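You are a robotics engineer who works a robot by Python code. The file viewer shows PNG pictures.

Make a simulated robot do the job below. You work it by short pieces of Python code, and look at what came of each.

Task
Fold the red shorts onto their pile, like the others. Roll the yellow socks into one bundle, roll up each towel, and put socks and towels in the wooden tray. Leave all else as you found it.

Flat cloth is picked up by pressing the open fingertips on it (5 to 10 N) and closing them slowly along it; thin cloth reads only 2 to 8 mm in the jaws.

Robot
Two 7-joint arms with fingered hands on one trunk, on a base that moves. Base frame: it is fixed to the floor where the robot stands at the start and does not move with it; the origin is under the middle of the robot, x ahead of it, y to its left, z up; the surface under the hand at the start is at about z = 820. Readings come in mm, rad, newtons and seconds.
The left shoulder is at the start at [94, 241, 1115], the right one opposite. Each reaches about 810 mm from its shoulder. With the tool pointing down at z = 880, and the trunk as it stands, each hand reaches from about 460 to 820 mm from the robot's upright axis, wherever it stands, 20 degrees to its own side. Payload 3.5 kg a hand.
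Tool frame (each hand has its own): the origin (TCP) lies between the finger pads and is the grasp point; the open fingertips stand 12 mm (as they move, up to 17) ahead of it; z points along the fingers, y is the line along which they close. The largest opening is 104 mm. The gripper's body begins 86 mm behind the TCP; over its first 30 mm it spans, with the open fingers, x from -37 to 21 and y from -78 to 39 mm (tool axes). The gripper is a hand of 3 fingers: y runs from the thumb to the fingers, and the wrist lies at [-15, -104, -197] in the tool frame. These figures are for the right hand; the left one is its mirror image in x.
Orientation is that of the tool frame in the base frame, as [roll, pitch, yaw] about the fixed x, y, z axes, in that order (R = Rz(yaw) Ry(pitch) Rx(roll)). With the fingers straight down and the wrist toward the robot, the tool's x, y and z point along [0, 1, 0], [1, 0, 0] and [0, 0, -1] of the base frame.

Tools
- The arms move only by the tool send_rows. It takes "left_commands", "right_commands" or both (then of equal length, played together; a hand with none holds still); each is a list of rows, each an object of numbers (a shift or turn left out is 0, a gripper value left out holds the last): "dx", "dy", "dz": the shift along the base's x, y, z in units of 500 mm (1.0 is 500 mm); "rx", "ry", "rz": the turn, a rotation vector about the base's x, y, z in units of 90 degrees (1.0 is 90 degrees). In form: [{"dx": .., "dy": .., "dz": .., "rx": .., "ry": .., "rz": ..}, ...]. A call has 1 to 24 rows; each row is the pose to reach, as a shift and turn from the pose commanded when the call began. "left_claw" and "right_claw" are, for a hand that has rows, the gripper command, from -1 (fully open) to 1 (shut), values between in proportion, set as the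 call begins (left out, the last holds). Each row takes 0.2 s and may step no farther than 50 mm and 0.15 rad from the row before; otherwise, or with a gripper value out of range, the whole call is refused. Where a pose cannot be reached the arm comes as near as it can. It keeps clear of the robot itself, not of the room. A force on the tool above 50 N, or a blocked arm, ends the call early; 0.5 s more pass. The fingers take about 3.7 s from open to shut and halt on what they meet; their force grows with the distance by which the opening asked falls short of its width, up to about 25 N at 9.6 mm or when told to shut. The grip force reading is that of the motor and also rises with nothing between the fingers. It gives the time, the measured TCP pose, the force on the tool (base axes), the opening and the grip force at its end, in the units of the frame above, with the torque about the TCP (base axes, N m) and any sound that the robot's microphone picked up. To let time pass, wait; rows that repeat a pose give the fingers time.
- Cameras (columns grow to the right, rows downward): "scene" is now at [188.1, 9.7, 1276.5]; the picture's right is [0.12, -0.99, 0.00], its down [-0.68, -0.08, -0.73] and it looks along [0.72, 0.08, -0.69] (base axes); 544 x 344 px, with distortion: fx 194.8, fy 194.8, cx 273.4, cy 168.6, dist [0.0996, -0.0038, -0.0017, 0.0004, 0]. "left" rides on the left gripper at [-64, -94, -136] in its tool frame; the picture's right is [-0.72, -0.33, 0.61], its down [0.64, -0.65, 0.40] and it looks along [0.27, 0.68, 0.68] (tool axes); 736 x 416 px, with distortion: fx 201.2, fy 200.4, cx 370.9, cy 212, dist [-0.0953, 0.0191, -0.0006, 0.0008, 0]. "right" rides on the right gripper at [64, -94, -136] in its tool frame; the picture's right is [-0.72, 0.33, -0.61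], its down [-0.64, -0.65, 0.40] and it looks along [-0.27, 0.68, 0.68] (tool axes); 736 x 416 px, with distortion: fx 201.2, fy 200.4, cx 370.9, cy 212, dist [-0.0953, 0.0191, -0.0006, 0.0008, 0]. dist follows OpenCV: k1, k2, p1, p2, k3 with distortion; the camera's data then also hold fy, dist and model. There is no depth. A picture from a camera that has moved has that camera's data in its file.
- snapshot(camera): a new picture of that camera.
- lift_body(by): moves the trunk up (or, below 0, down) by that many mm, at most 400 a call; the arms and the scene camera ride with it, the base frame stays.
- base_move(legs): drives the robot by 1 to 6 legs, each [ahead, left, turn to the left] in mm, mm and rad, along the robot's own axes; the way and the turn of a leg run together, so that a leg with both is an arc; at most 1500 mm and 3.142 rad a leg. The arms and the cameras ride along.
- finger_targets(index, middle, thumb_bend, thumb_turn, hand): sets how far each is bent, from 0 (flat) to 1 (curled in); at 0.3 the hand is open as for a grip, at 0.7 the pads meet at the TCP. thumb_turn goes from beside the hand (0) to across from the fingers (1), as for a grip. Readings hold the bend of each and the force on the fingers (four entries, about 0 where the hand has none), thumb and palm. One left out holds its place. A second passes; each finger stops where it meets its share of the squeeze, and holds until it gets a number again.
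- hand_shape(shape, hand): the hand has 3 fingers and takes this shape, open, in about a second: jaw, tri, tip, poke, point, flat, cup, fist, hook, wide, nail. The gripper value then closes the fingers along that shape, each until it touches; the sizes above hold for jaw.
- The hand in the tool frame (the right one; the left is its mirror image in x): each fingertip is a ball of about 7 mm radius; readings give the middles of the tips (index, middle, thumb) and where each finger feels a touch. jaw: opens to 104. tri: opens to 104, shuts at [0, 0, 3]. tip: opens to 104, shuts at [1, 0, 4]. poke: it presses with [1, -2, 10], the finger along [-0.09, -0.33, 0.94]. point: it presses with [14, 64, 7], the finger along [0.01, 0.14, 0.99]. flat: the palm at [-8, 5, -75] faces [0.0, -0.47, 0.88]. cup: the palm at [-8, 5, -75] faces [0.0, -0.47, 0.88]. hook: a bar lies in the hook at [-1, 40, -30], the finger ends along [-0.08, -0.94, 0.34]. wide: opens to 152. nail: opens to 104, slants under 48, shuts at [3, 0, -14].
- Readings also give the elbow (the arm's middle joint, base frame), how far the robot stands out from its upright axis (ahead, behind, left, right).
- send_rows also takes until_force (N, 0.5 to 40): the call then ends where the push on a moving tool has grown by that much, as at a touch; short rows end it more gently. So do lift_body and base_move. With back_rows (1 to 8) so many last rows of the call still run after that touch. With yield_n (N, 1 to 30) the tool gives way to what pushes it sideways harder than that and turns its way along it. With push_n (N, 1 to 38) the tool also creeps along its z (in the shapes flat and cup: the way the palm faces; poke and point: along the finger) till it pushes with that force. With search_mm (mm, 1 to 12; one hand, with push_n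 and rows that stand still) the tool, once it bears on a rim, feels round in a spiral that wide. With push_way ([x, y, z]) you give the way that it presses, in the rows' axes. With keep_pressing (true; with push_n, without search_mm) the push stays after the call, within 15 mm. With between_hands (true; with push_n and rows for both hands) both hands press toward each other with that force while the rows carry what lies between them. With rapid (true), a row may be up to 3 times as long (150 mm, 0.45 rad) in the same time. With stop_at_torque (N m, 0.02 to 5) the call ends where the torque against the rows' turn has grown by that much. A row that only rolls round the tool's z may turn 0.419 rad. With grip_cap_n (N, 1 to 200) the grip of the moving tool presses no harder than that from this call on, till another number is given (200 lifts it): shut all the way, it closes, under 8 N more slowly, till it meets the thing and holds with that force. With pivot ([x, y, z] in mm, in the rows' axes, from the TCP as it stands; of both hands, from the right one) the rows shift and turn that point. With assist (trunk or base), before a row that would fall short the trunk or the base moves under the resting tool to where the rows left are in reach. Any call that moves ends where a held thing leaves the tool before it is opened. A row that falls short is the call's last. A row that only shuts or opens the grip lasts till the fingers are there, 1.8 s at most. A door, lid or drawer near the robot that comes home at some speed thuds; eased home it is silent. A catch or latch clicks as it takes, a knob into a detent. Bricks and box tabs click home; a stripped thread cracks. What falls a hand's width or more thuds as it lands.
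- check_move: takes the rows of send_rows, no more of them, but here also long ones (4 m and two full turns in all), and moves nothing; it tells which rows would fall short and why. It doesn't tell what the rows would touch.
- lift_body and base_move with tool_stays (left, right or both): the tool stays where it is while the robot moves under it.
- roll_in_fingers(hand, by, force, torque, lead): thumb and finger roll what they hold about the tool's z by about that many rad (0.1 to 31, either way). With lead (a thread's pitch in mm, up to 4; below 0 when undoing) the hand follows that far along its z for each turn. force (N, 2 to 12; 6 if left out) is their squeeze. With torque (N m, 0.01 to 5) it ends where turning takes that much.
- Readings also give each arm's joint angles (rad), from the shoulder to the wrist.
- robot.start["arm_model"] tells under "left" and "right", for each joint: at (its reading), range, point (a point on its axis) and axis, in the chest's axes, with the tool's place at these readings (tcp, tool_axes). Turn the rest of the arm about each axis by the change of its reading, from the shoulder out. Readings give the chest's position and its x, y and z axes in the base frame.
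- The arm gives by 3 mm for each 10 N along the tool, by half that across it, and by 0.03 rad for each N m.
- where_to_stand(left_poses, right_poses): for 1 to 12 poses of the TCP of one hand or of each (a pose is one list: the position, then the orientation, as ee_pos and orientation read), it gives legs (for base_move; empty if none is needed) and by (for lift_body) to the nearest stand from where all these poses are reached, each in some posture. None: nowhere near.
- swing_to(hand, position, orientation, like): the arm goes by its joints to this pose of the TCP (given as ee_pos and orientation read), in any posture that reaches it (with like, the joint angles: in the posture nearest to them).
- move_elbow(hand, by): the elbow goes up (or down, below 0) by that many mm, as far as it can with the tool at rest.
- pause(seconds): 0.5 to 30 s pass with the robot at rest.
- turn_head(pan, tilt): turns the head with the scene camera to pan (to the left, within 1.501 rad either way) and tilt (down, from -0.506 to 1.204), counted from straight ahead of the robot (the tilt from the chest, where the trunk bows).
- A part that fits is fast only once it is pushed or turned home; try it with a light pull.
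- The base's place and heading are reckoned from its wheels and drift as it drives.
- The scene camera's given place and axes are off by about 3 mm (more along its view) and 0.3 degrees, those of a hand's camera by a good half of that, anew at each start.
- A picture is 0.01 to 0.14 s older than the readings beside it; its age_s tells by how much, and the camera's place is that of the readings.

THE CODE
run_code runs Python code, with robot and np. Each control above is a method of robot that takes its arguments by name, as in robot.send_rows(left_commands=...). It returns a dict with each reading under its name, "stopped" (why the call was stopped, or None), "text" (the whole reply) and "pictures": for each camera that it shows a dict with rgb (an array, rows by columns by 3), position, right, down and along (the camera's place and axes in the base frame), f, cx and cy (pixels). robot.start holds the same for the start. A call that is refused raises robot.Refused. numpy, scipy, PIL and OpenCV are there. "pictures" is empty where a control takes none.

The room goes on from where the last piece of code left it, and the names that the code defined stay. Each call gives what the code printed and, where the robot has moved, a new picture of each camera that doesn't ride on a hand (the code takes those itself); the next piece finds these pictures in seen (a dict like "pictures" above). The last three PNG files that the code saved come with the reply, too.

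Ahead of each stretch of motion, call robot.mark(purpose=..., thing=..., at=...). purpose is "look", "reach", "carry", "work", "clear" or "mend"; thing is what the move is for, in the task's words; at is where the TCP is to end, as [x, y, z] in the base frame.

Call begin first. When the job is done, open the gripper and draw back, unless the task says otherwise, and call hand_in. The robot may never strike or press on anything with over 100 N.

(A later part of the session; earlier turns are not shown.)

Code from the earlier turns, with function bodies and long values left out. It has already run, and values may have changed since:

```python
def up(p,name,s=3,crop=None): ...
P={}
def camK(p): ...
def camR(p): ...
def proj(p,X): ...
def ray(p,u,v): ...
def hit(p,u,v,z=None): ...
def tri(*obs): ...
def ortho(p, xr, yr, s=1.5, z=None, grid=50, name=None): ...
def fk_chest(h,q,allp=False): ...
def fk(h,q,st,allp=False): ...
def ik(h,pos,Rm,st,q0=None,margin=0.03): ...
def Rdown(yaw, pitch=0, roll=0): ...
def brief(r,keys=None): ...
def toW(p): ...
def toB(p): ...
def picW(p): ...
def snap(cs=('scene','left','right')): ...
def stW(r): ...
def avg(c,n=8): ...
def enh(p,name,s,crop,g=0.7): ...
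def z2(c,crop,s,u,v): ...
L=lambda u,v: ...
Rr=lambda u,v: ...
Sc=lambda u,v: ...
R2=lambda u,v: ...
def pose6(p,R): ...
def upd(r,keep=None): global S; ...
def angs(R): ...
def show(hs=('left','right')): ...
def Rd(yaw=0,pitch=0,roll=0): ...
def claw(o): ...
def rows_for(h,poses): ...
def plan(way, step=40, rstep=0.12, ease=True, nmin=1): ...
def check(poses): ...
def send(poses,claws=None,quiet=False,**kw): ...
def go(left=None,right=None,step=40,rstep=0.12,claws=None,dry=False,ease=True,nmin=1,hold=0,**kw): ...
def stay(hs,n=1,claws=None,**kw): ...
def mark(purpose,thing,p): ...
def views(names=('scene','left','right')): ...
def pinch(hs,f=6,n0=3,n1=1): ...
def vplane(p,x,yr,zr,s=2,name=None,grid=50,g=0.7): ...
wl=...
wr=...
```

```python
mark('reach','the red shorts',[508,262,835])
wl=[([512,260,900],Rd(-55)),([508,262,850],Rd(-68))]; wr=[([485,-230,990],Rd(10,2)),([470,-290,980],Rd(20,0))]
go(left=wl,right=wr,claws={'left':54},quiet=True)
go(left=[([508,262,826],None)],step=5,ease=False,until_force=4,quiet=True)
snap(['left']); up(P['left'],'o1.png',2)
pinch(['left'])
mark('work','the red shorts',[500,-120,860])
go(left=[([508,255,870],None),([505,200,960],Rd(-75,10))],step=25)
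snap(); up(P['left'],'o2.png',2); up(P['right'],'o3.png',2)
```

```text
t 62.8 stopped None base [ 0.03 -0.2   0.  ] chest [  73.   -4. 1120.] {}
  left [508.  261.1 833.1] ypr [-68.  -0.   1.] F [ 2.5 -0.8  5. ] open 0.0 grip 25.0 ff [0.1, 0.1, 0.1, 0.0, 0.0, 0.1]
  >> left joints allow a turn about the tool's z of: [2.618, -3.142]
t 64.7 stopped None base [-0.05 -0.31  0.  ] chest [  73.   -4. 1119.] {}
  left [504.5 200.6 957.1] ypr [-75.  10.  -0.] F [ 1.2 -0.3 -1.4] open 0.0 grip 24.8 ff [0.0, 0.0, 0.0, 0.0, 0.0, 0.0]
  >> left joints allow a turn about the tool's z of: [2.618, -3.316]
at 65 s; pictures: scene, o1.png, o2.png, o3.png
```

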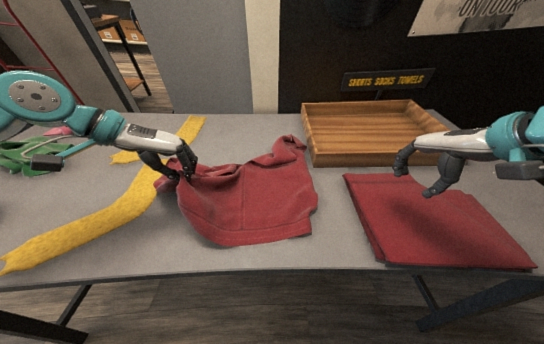

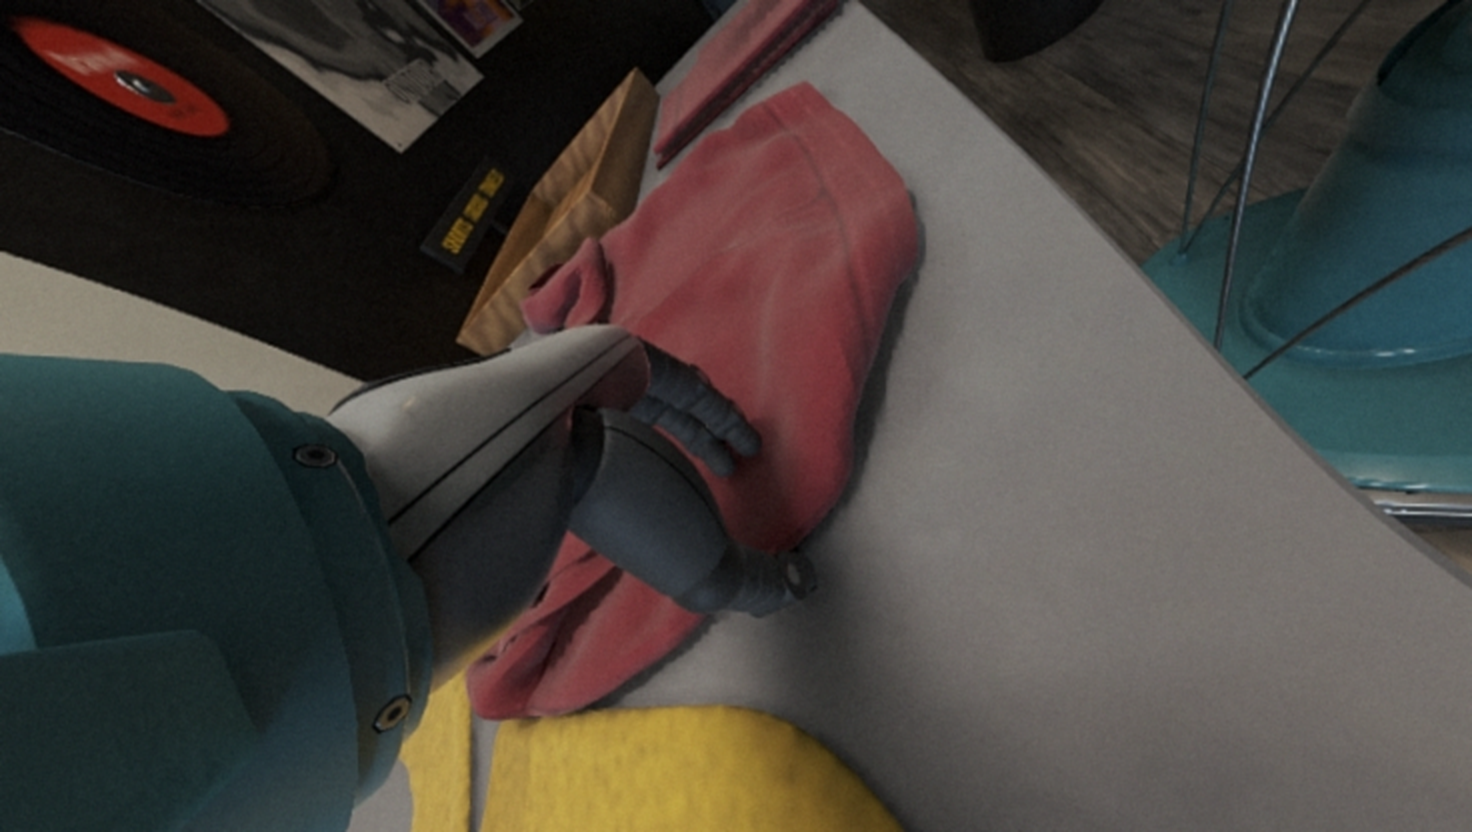

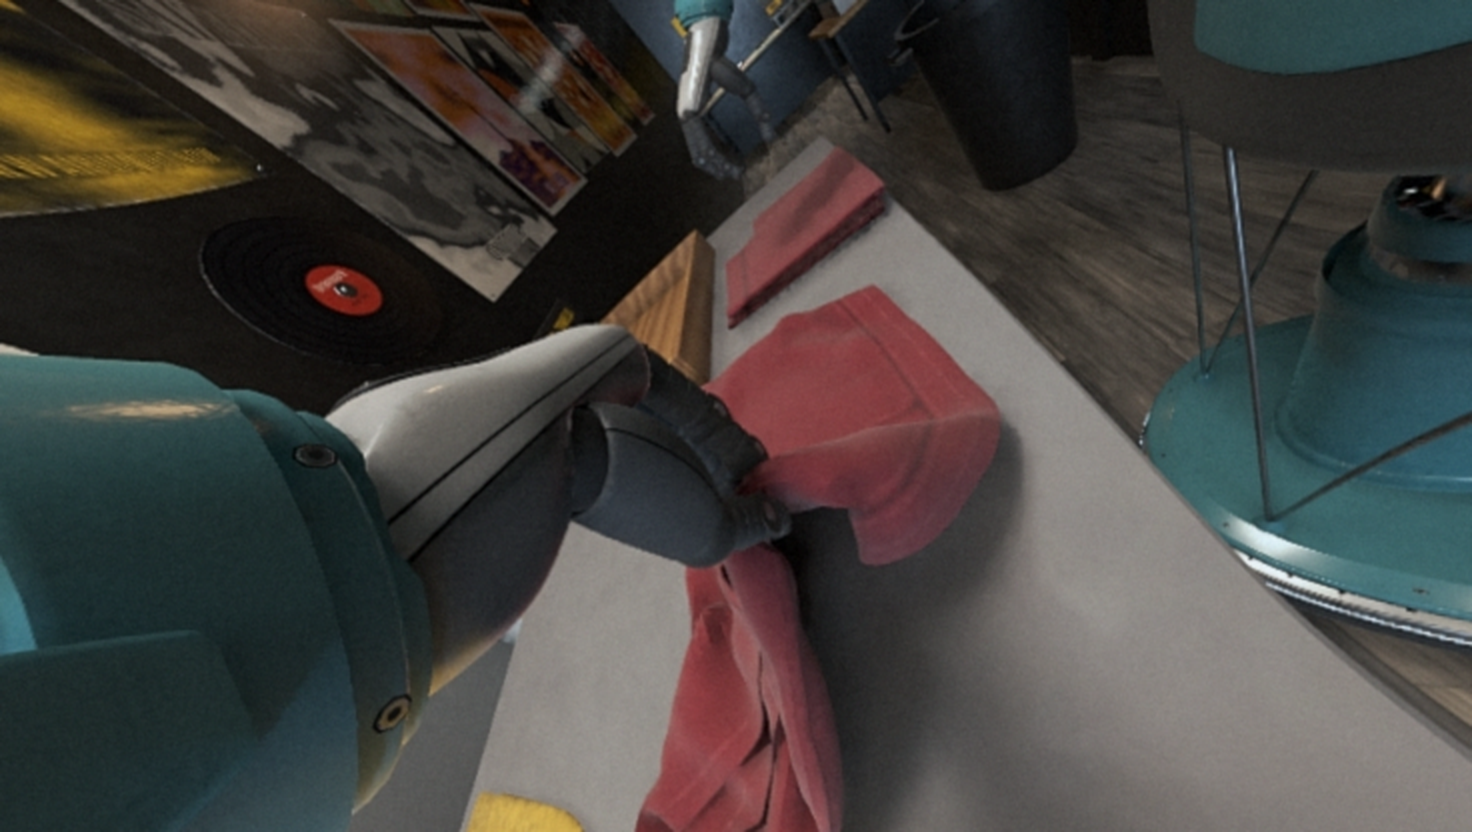

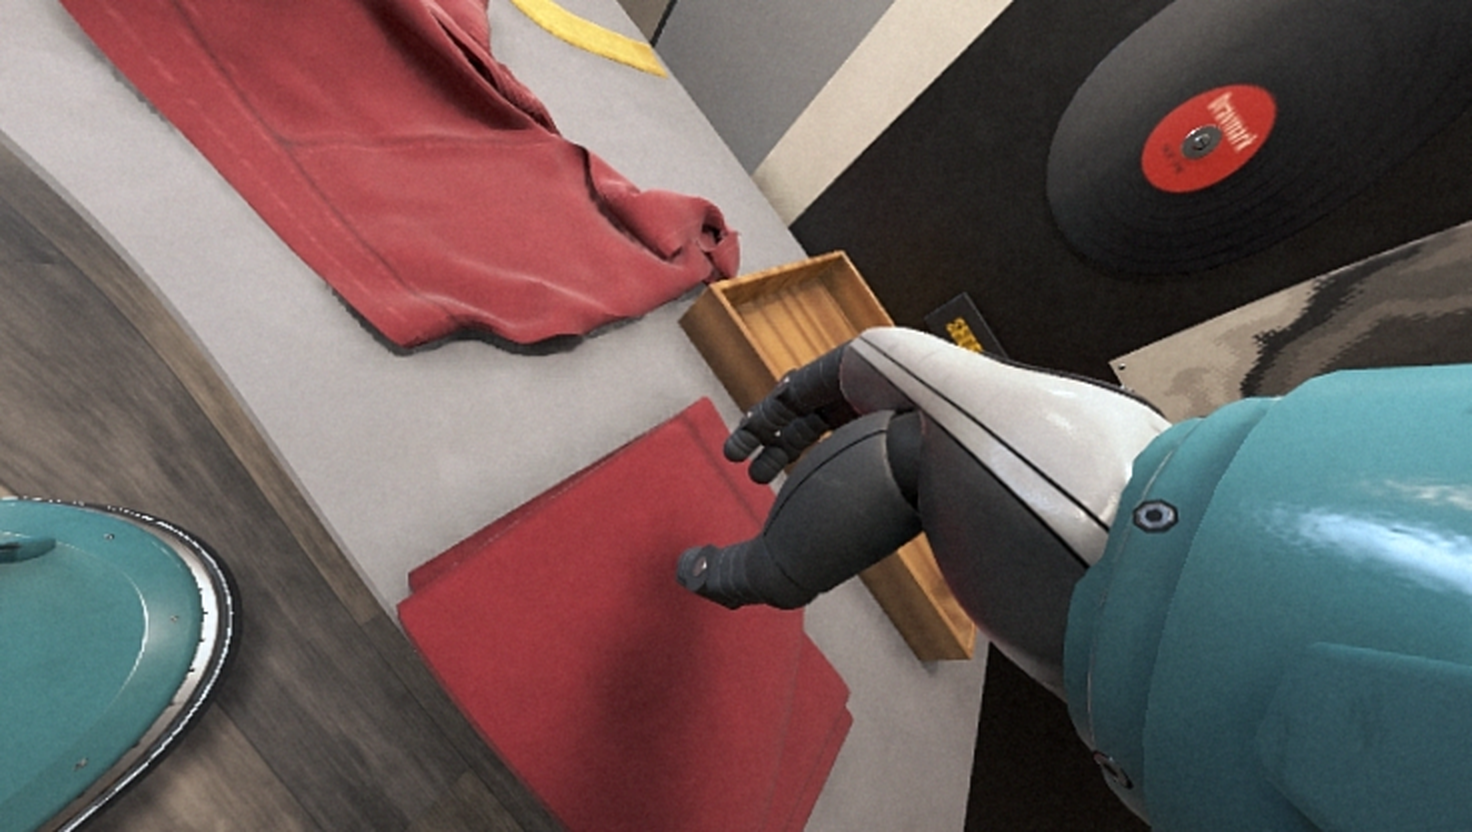

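```python
wl=[([503,90,1005],Rd(-72,20)),([503,-40,965],Rd(-68,30)),([505,-112,875],Rd(-65,35))]
go(left=wl,step=30,dry=True)
go(left=wl,step=30)
views()
```

```text
14 rows: every row is in reach
left fingertips at the last pose, as now bent (base frame): [[1402.0, -400.0, 873.0], [1397.0, -385.0, 872.0], [1387.0, -398.0, 864.0]]
t 68.3 stopped None base [-0.05 -0.31  0.  ] chest [  73.   -4. 1119.] {}
  left [ 504.  -111.7  871.9] ypr [-65.  35.  -0.] F [ 0.6 -0.9 -1.8] open 0.0 grip 24.6 ff [0.0, 0.1, 0.0, 0.0, 0.0, 0.0]
  >> left joints allow a turn about the tool's z of: [2.793, -1.745]
at 69 s; pictures: scene, o1.png, o2.png, o3.png
```

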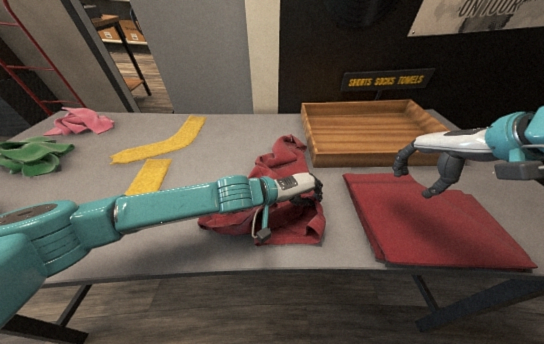

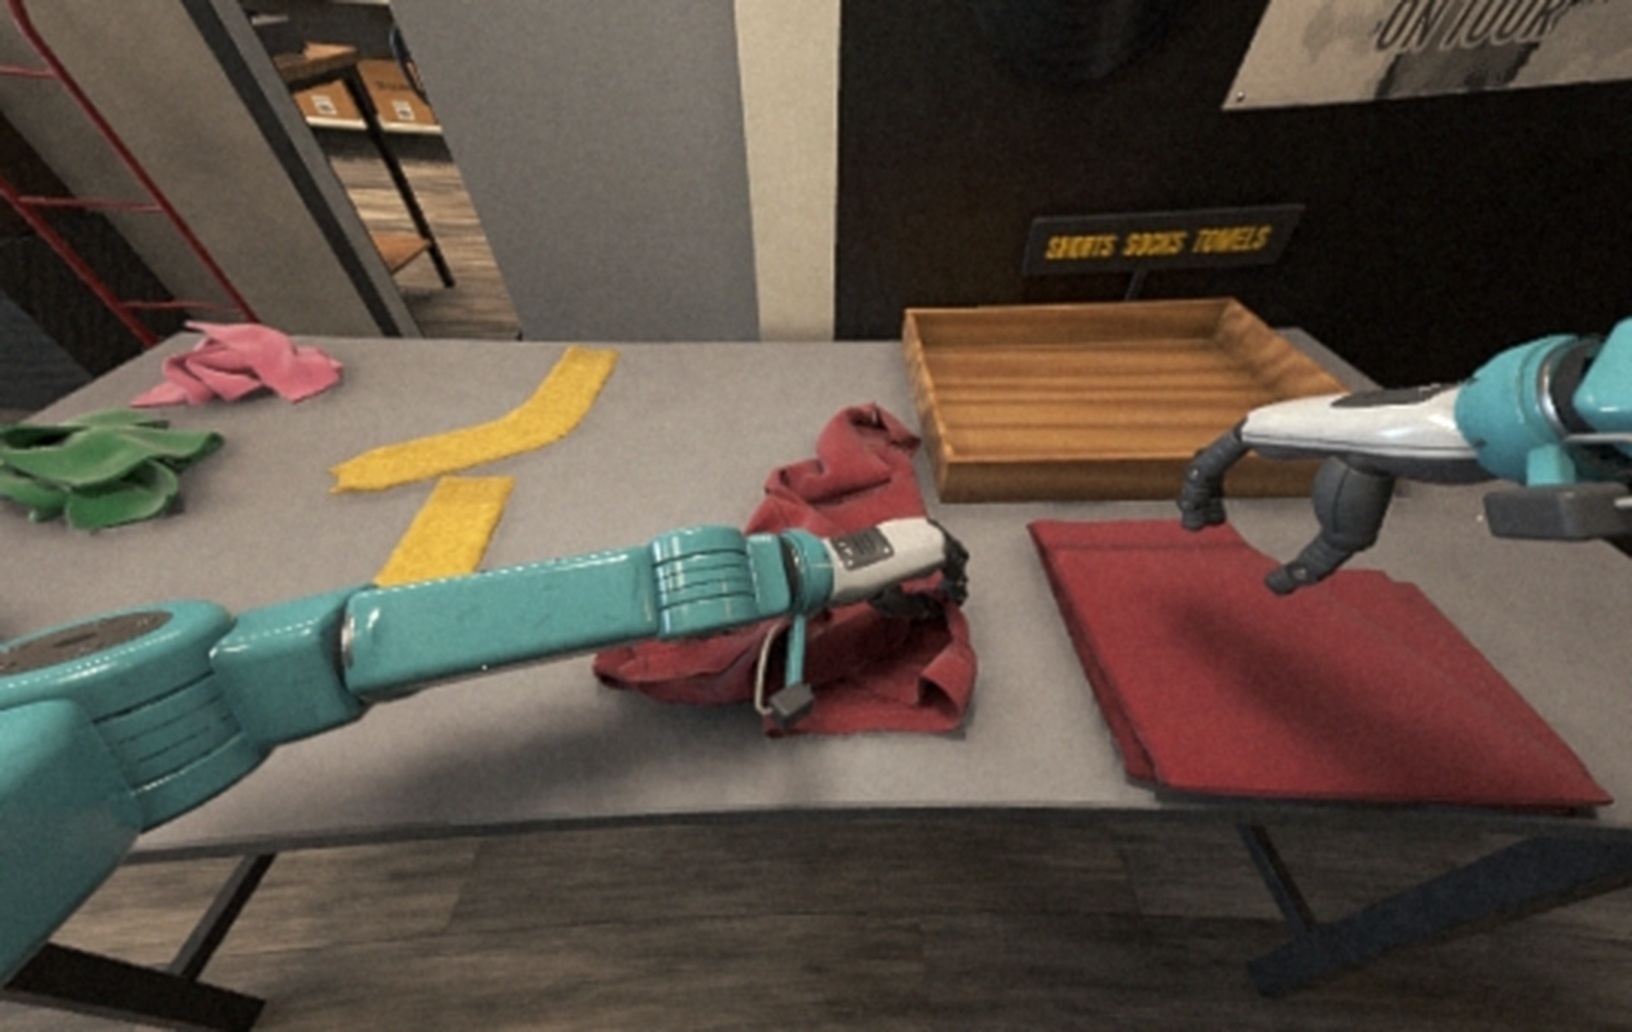

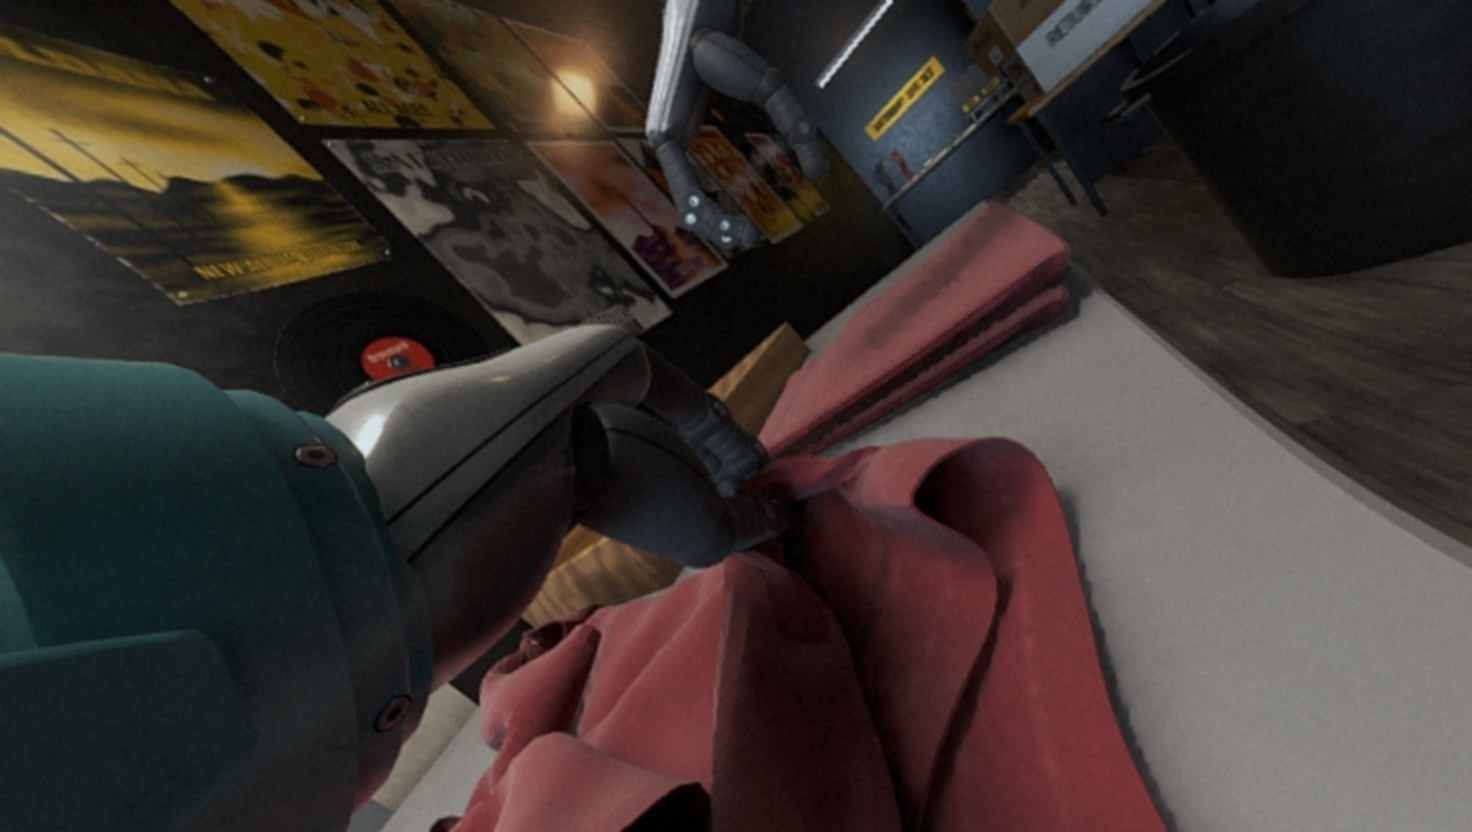

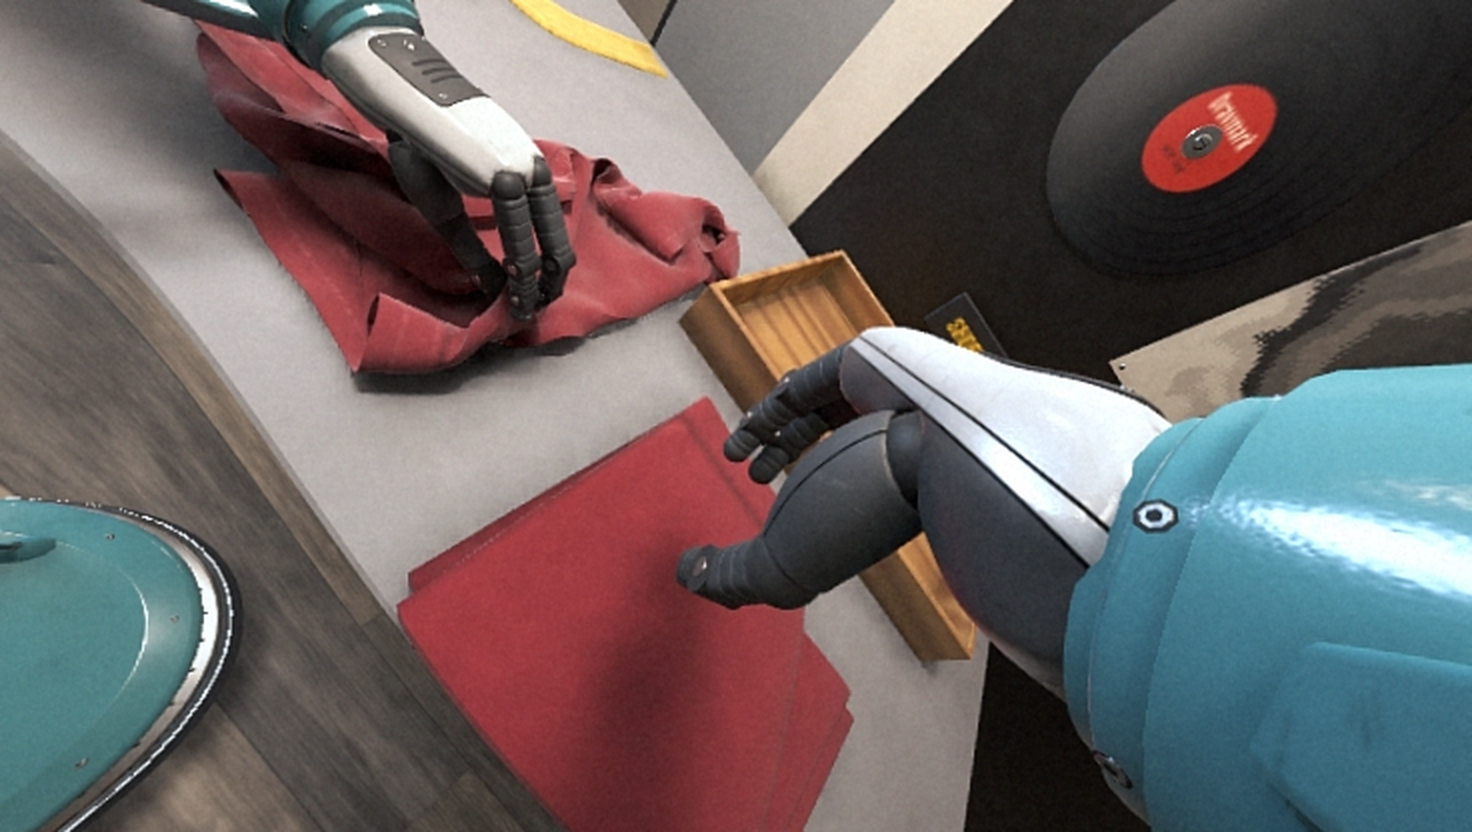

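```python
for c in ['scene','left','right']: P[c]=avg(c,4)
enh(P['scene'],'o1.png',9,(190,170,340,260))
enh(P['right'],'o2.png',6,(90,40,330,210))
enh(P['left'],'o3.png',6,(340,200,600,416))
```

```text
scene noise 2.440953816119471
left noise 2.0598337775222966
right noise 2.4395957444955405
at 69 s; pictures: o1.png, o2.png, o3.png
```

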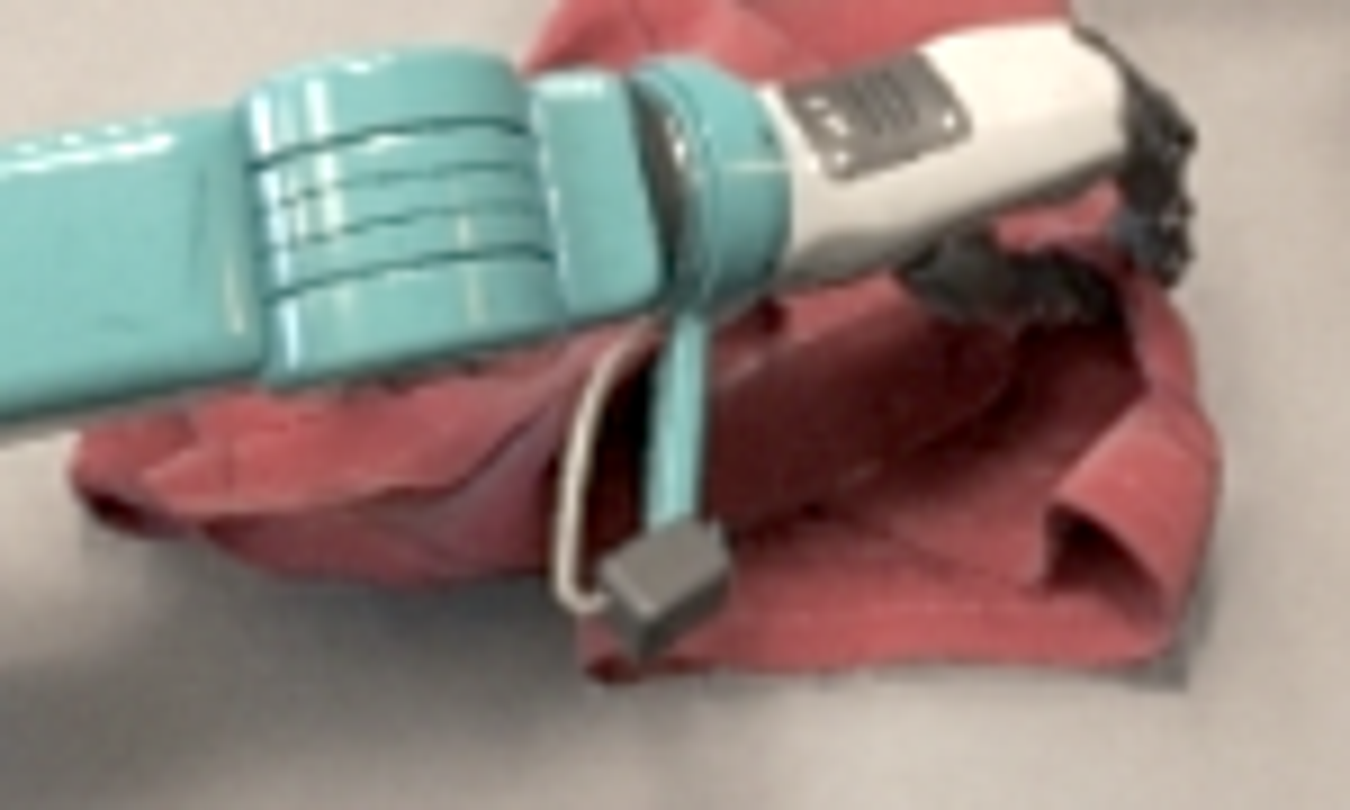

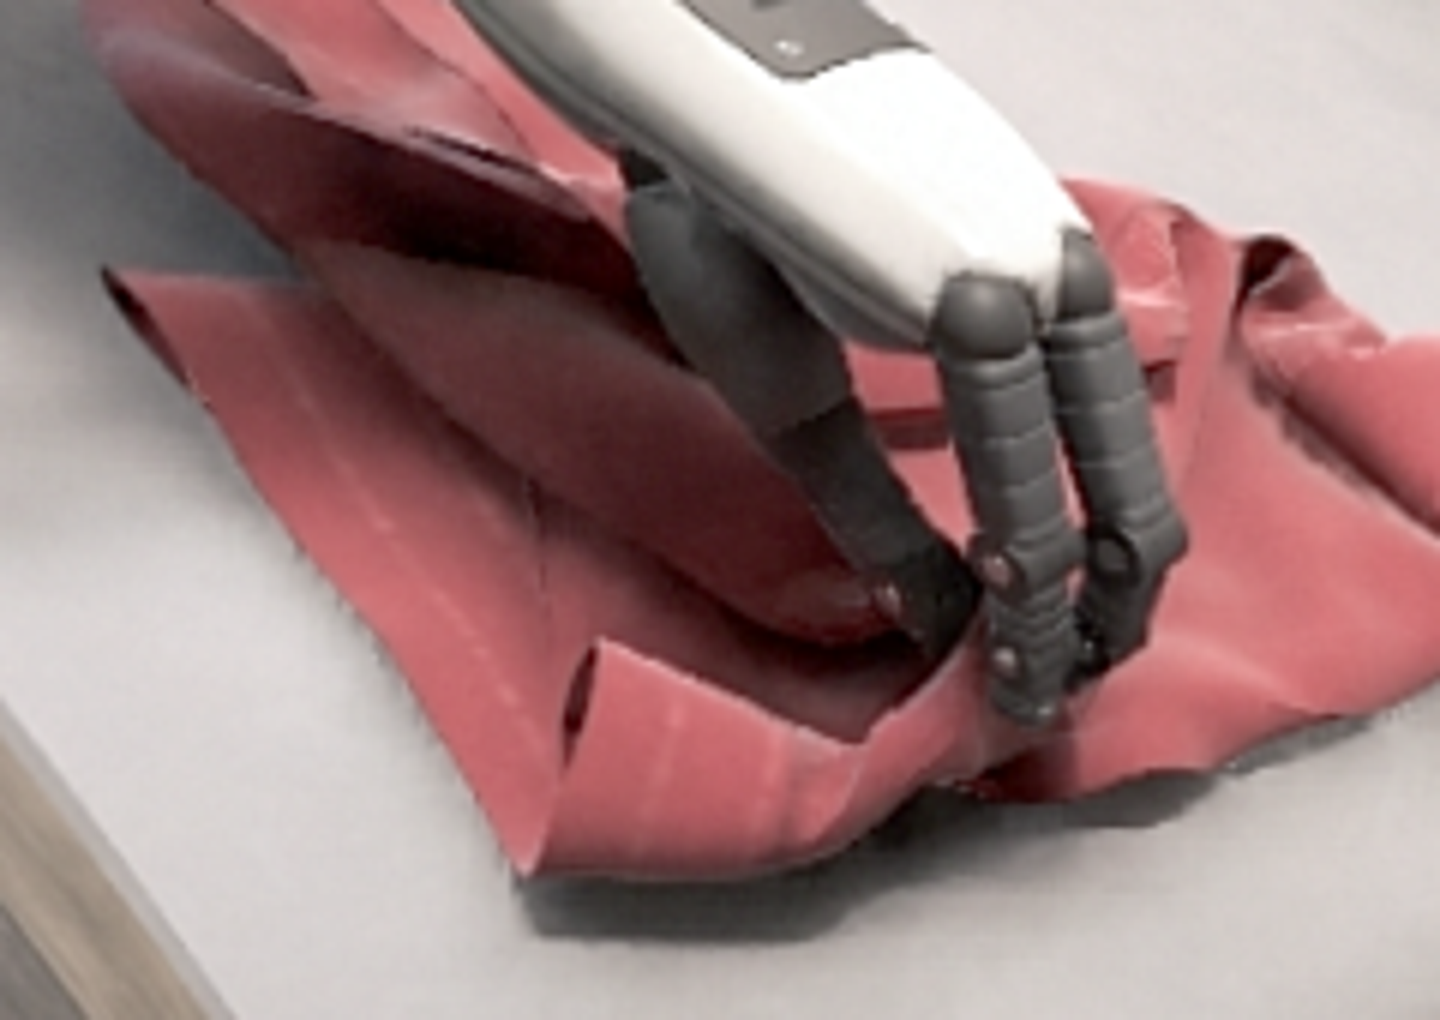

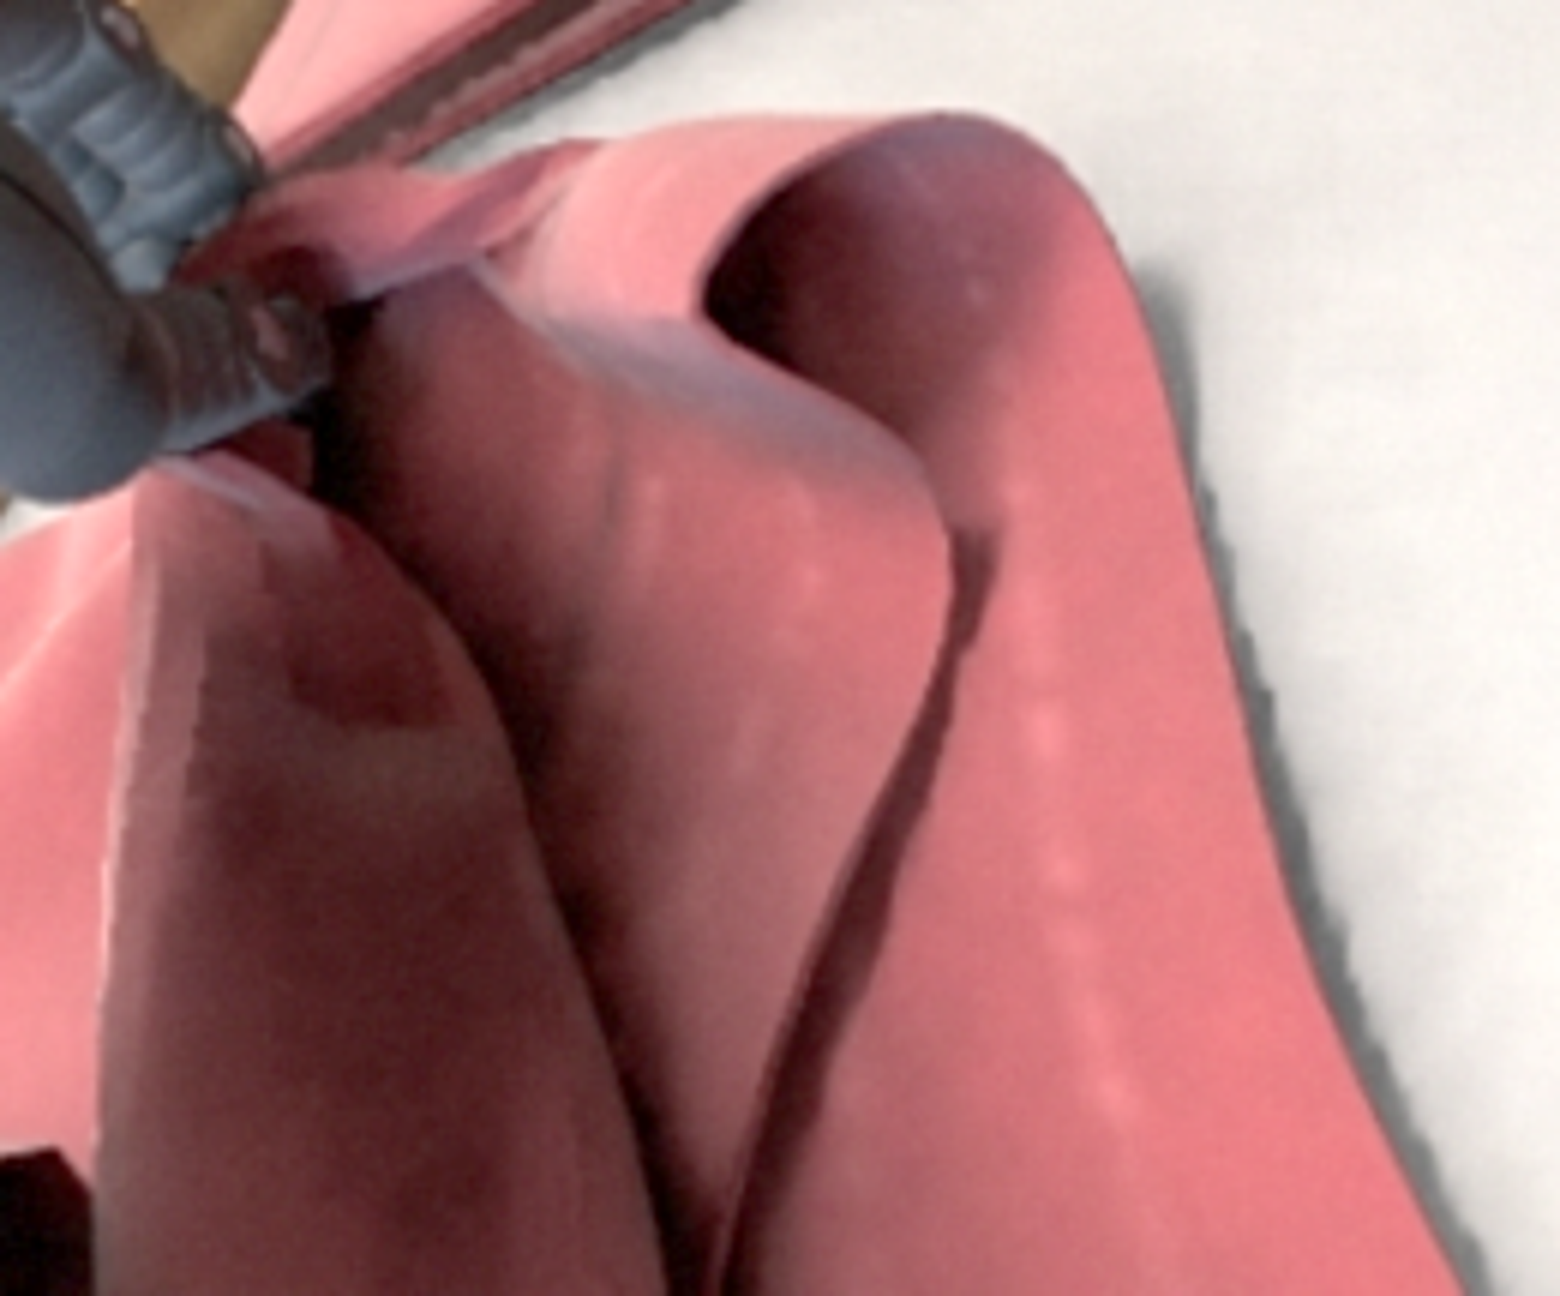

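```python
mark('mend','the red shorts',[435,-105,860])
stay(['left'],2,claws={'left':60},quiet=True)
go(left=[([490,-112,915],Rd(-68,25)),([445,-100,940],Rd(-78,10))],step=30)
for c in ['scene','left','right']: P[c]=avg(c,2)
enh(P['scene'],'o1.png',9,(190,170,340,260))
enh(P['right'],'o2.png',6,(90,40,330,210))
up(P['left'],'o3.png',2)
```

```text
t 71.3 stopped None base [ 0.05 -0.3   0.  ] chest [  73.   -4. 1120.] {}
  left [444.2 -98.9 936.8] ypr [-78.  10.  -0.] F [ 1.7 -0.5 -0.2] open 59.2 grip 0.1 ff [0.0, 0.1, 0.0, 0.1, 0.1, 0.0]
  >> left joints allow a turn about the tool's z of: [2.793, -2.793]
scene noise 2.4369104109667123
left noise 2.0570608625975475
right noise 2.3978114983974357
at 71 s; pictures: scene, o1.png, o2.png, o3.png
```

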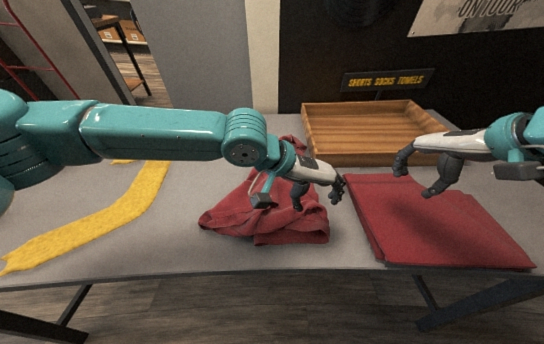

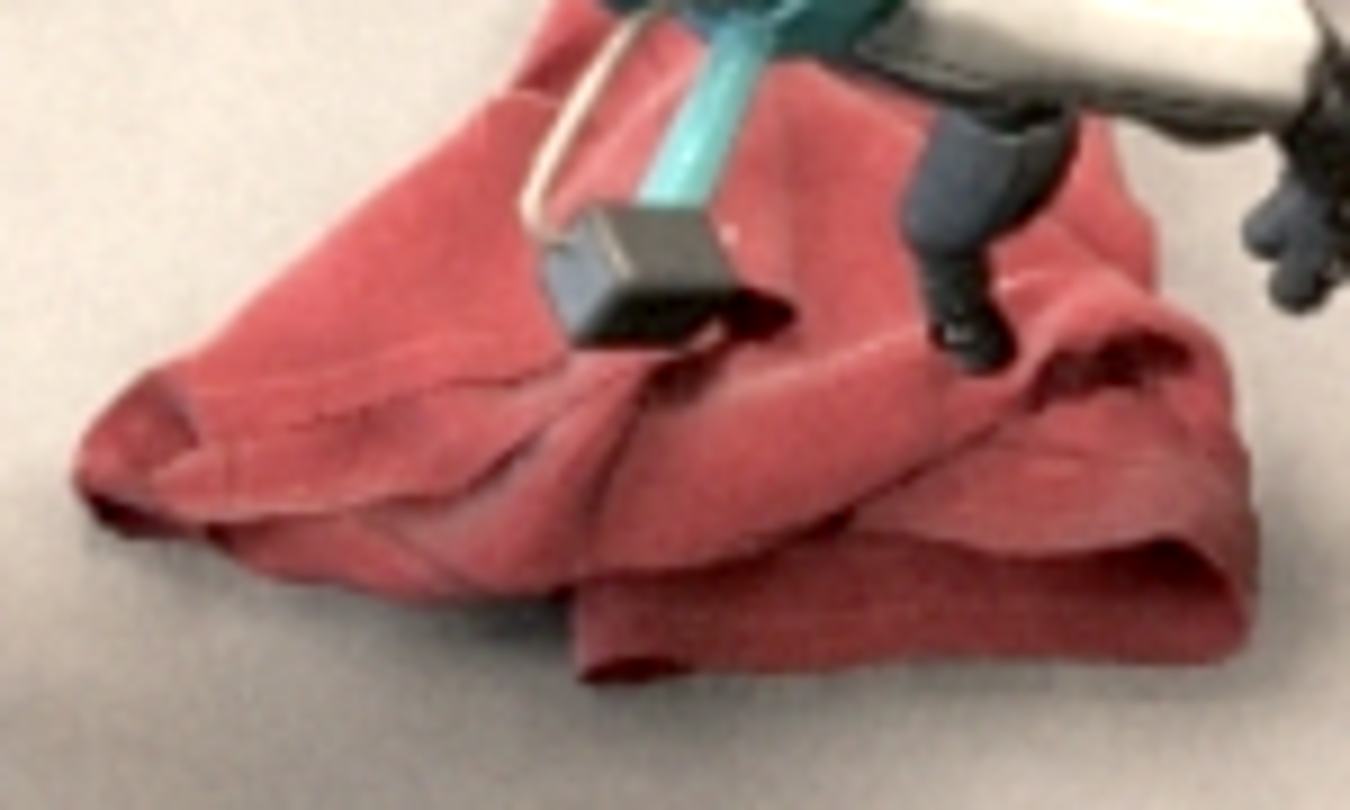

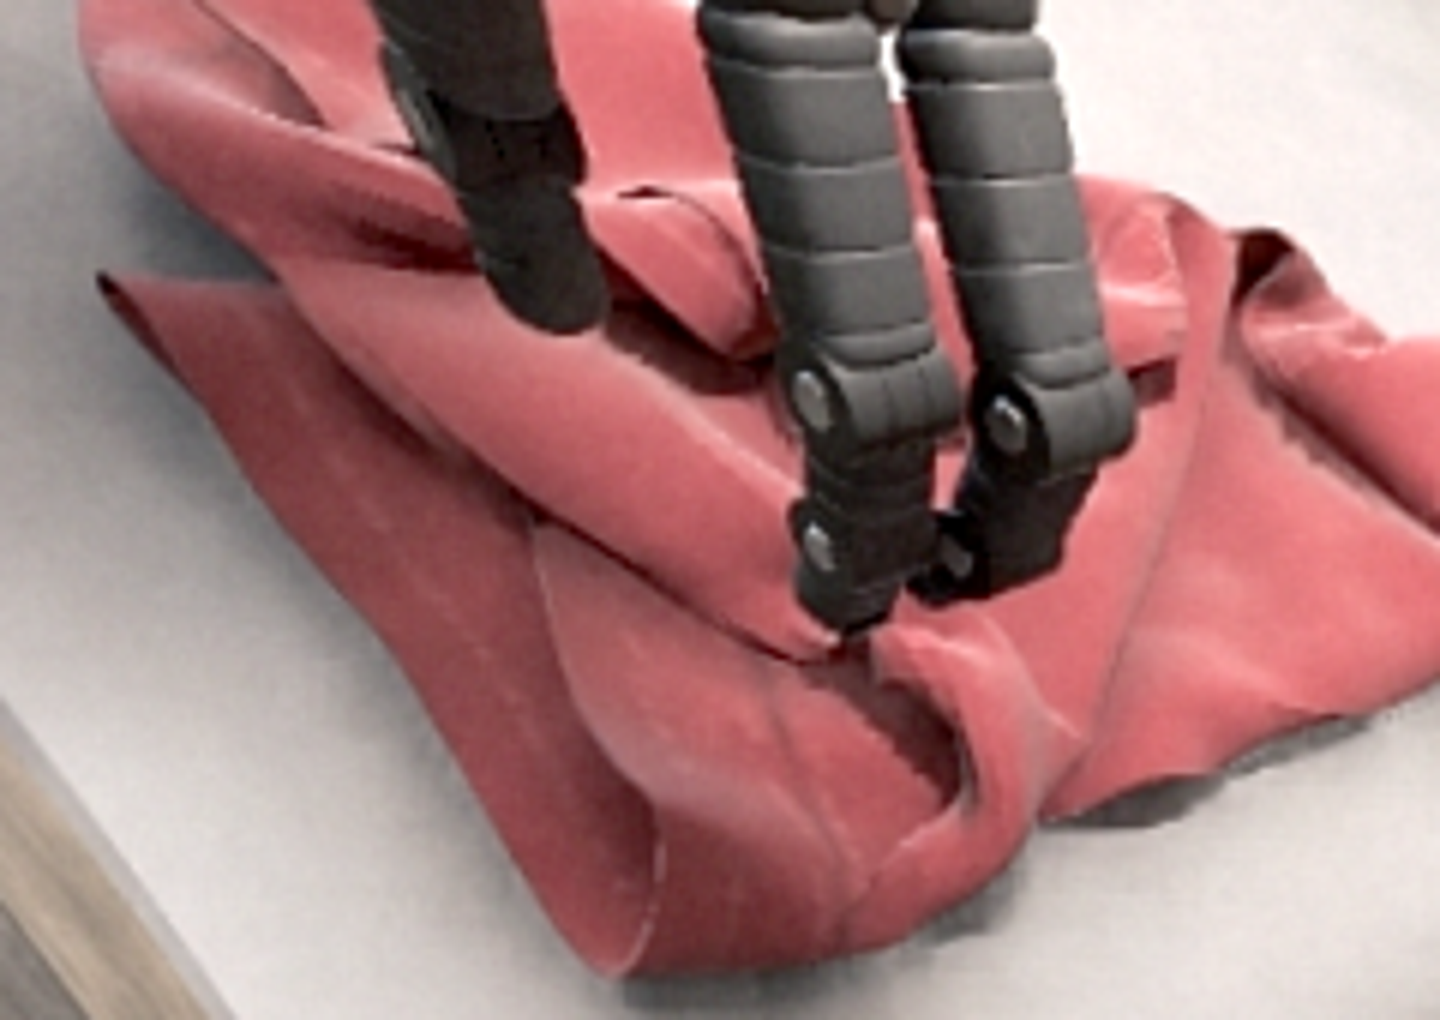

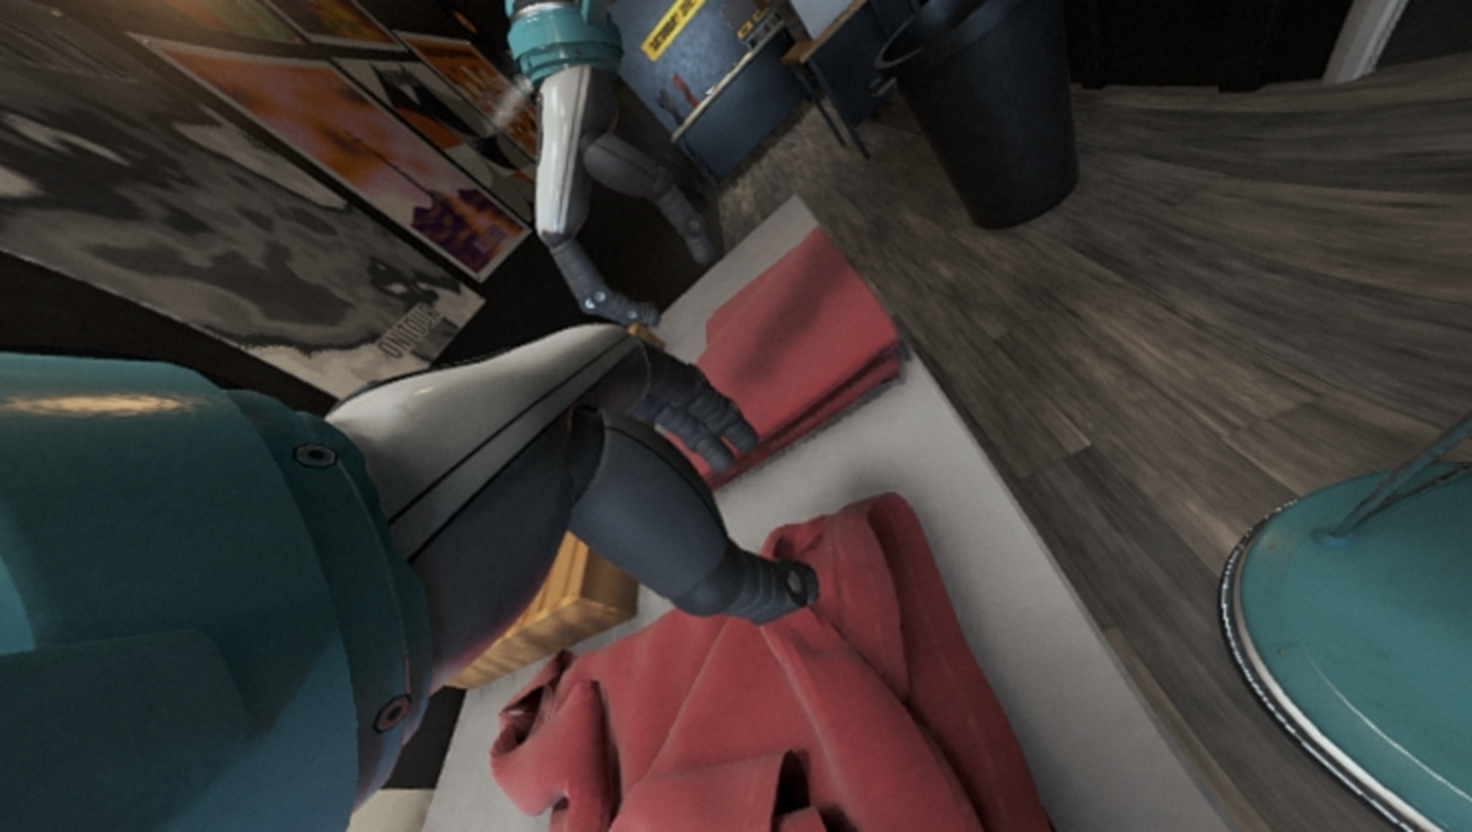

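```python
Sc=lambda u,v:z2('scene',(190,170),9,u,v); Rr=lambda u,v:z2('right',(90,40),6,u,v)
print('fold',tri(Sc(583,675),Rr(100,278)))
print('loop top',tri(Sc(1170,540),Rr(660,820)))
print('loop right',tri(Sc(1245,630),Rr(620,970)))
print('back enters',tri(Sc(850,530),Rr(535,525)))
a=ortho(P['right'],(380,560),(-180,60),4,z=850,grid=20); b=ortho(P['left'],(380,560),(-180,60),4,z=850,grid=20); c=ortho(P['scene'],(380,560),(-180,60),4,z=850,grid=20)
a.save('o1.png'); b.save('o2.png'); c.save('o3.png')
```

```text
fold (array([404.2,  40.9, 831.7]), [0.9, 0.9])
loop top (array([ 431.6, -114.2,  850.3]), [1.6, 1.6])
loop right (array([ 415.4, -133.8,  833. ]), [2.3, 2.3])
back enters (array([443.5, -29.9, 836.6]), [0.1, 0.1])
at 71 s; pictures: o1.png, o2.png, o3.png
```

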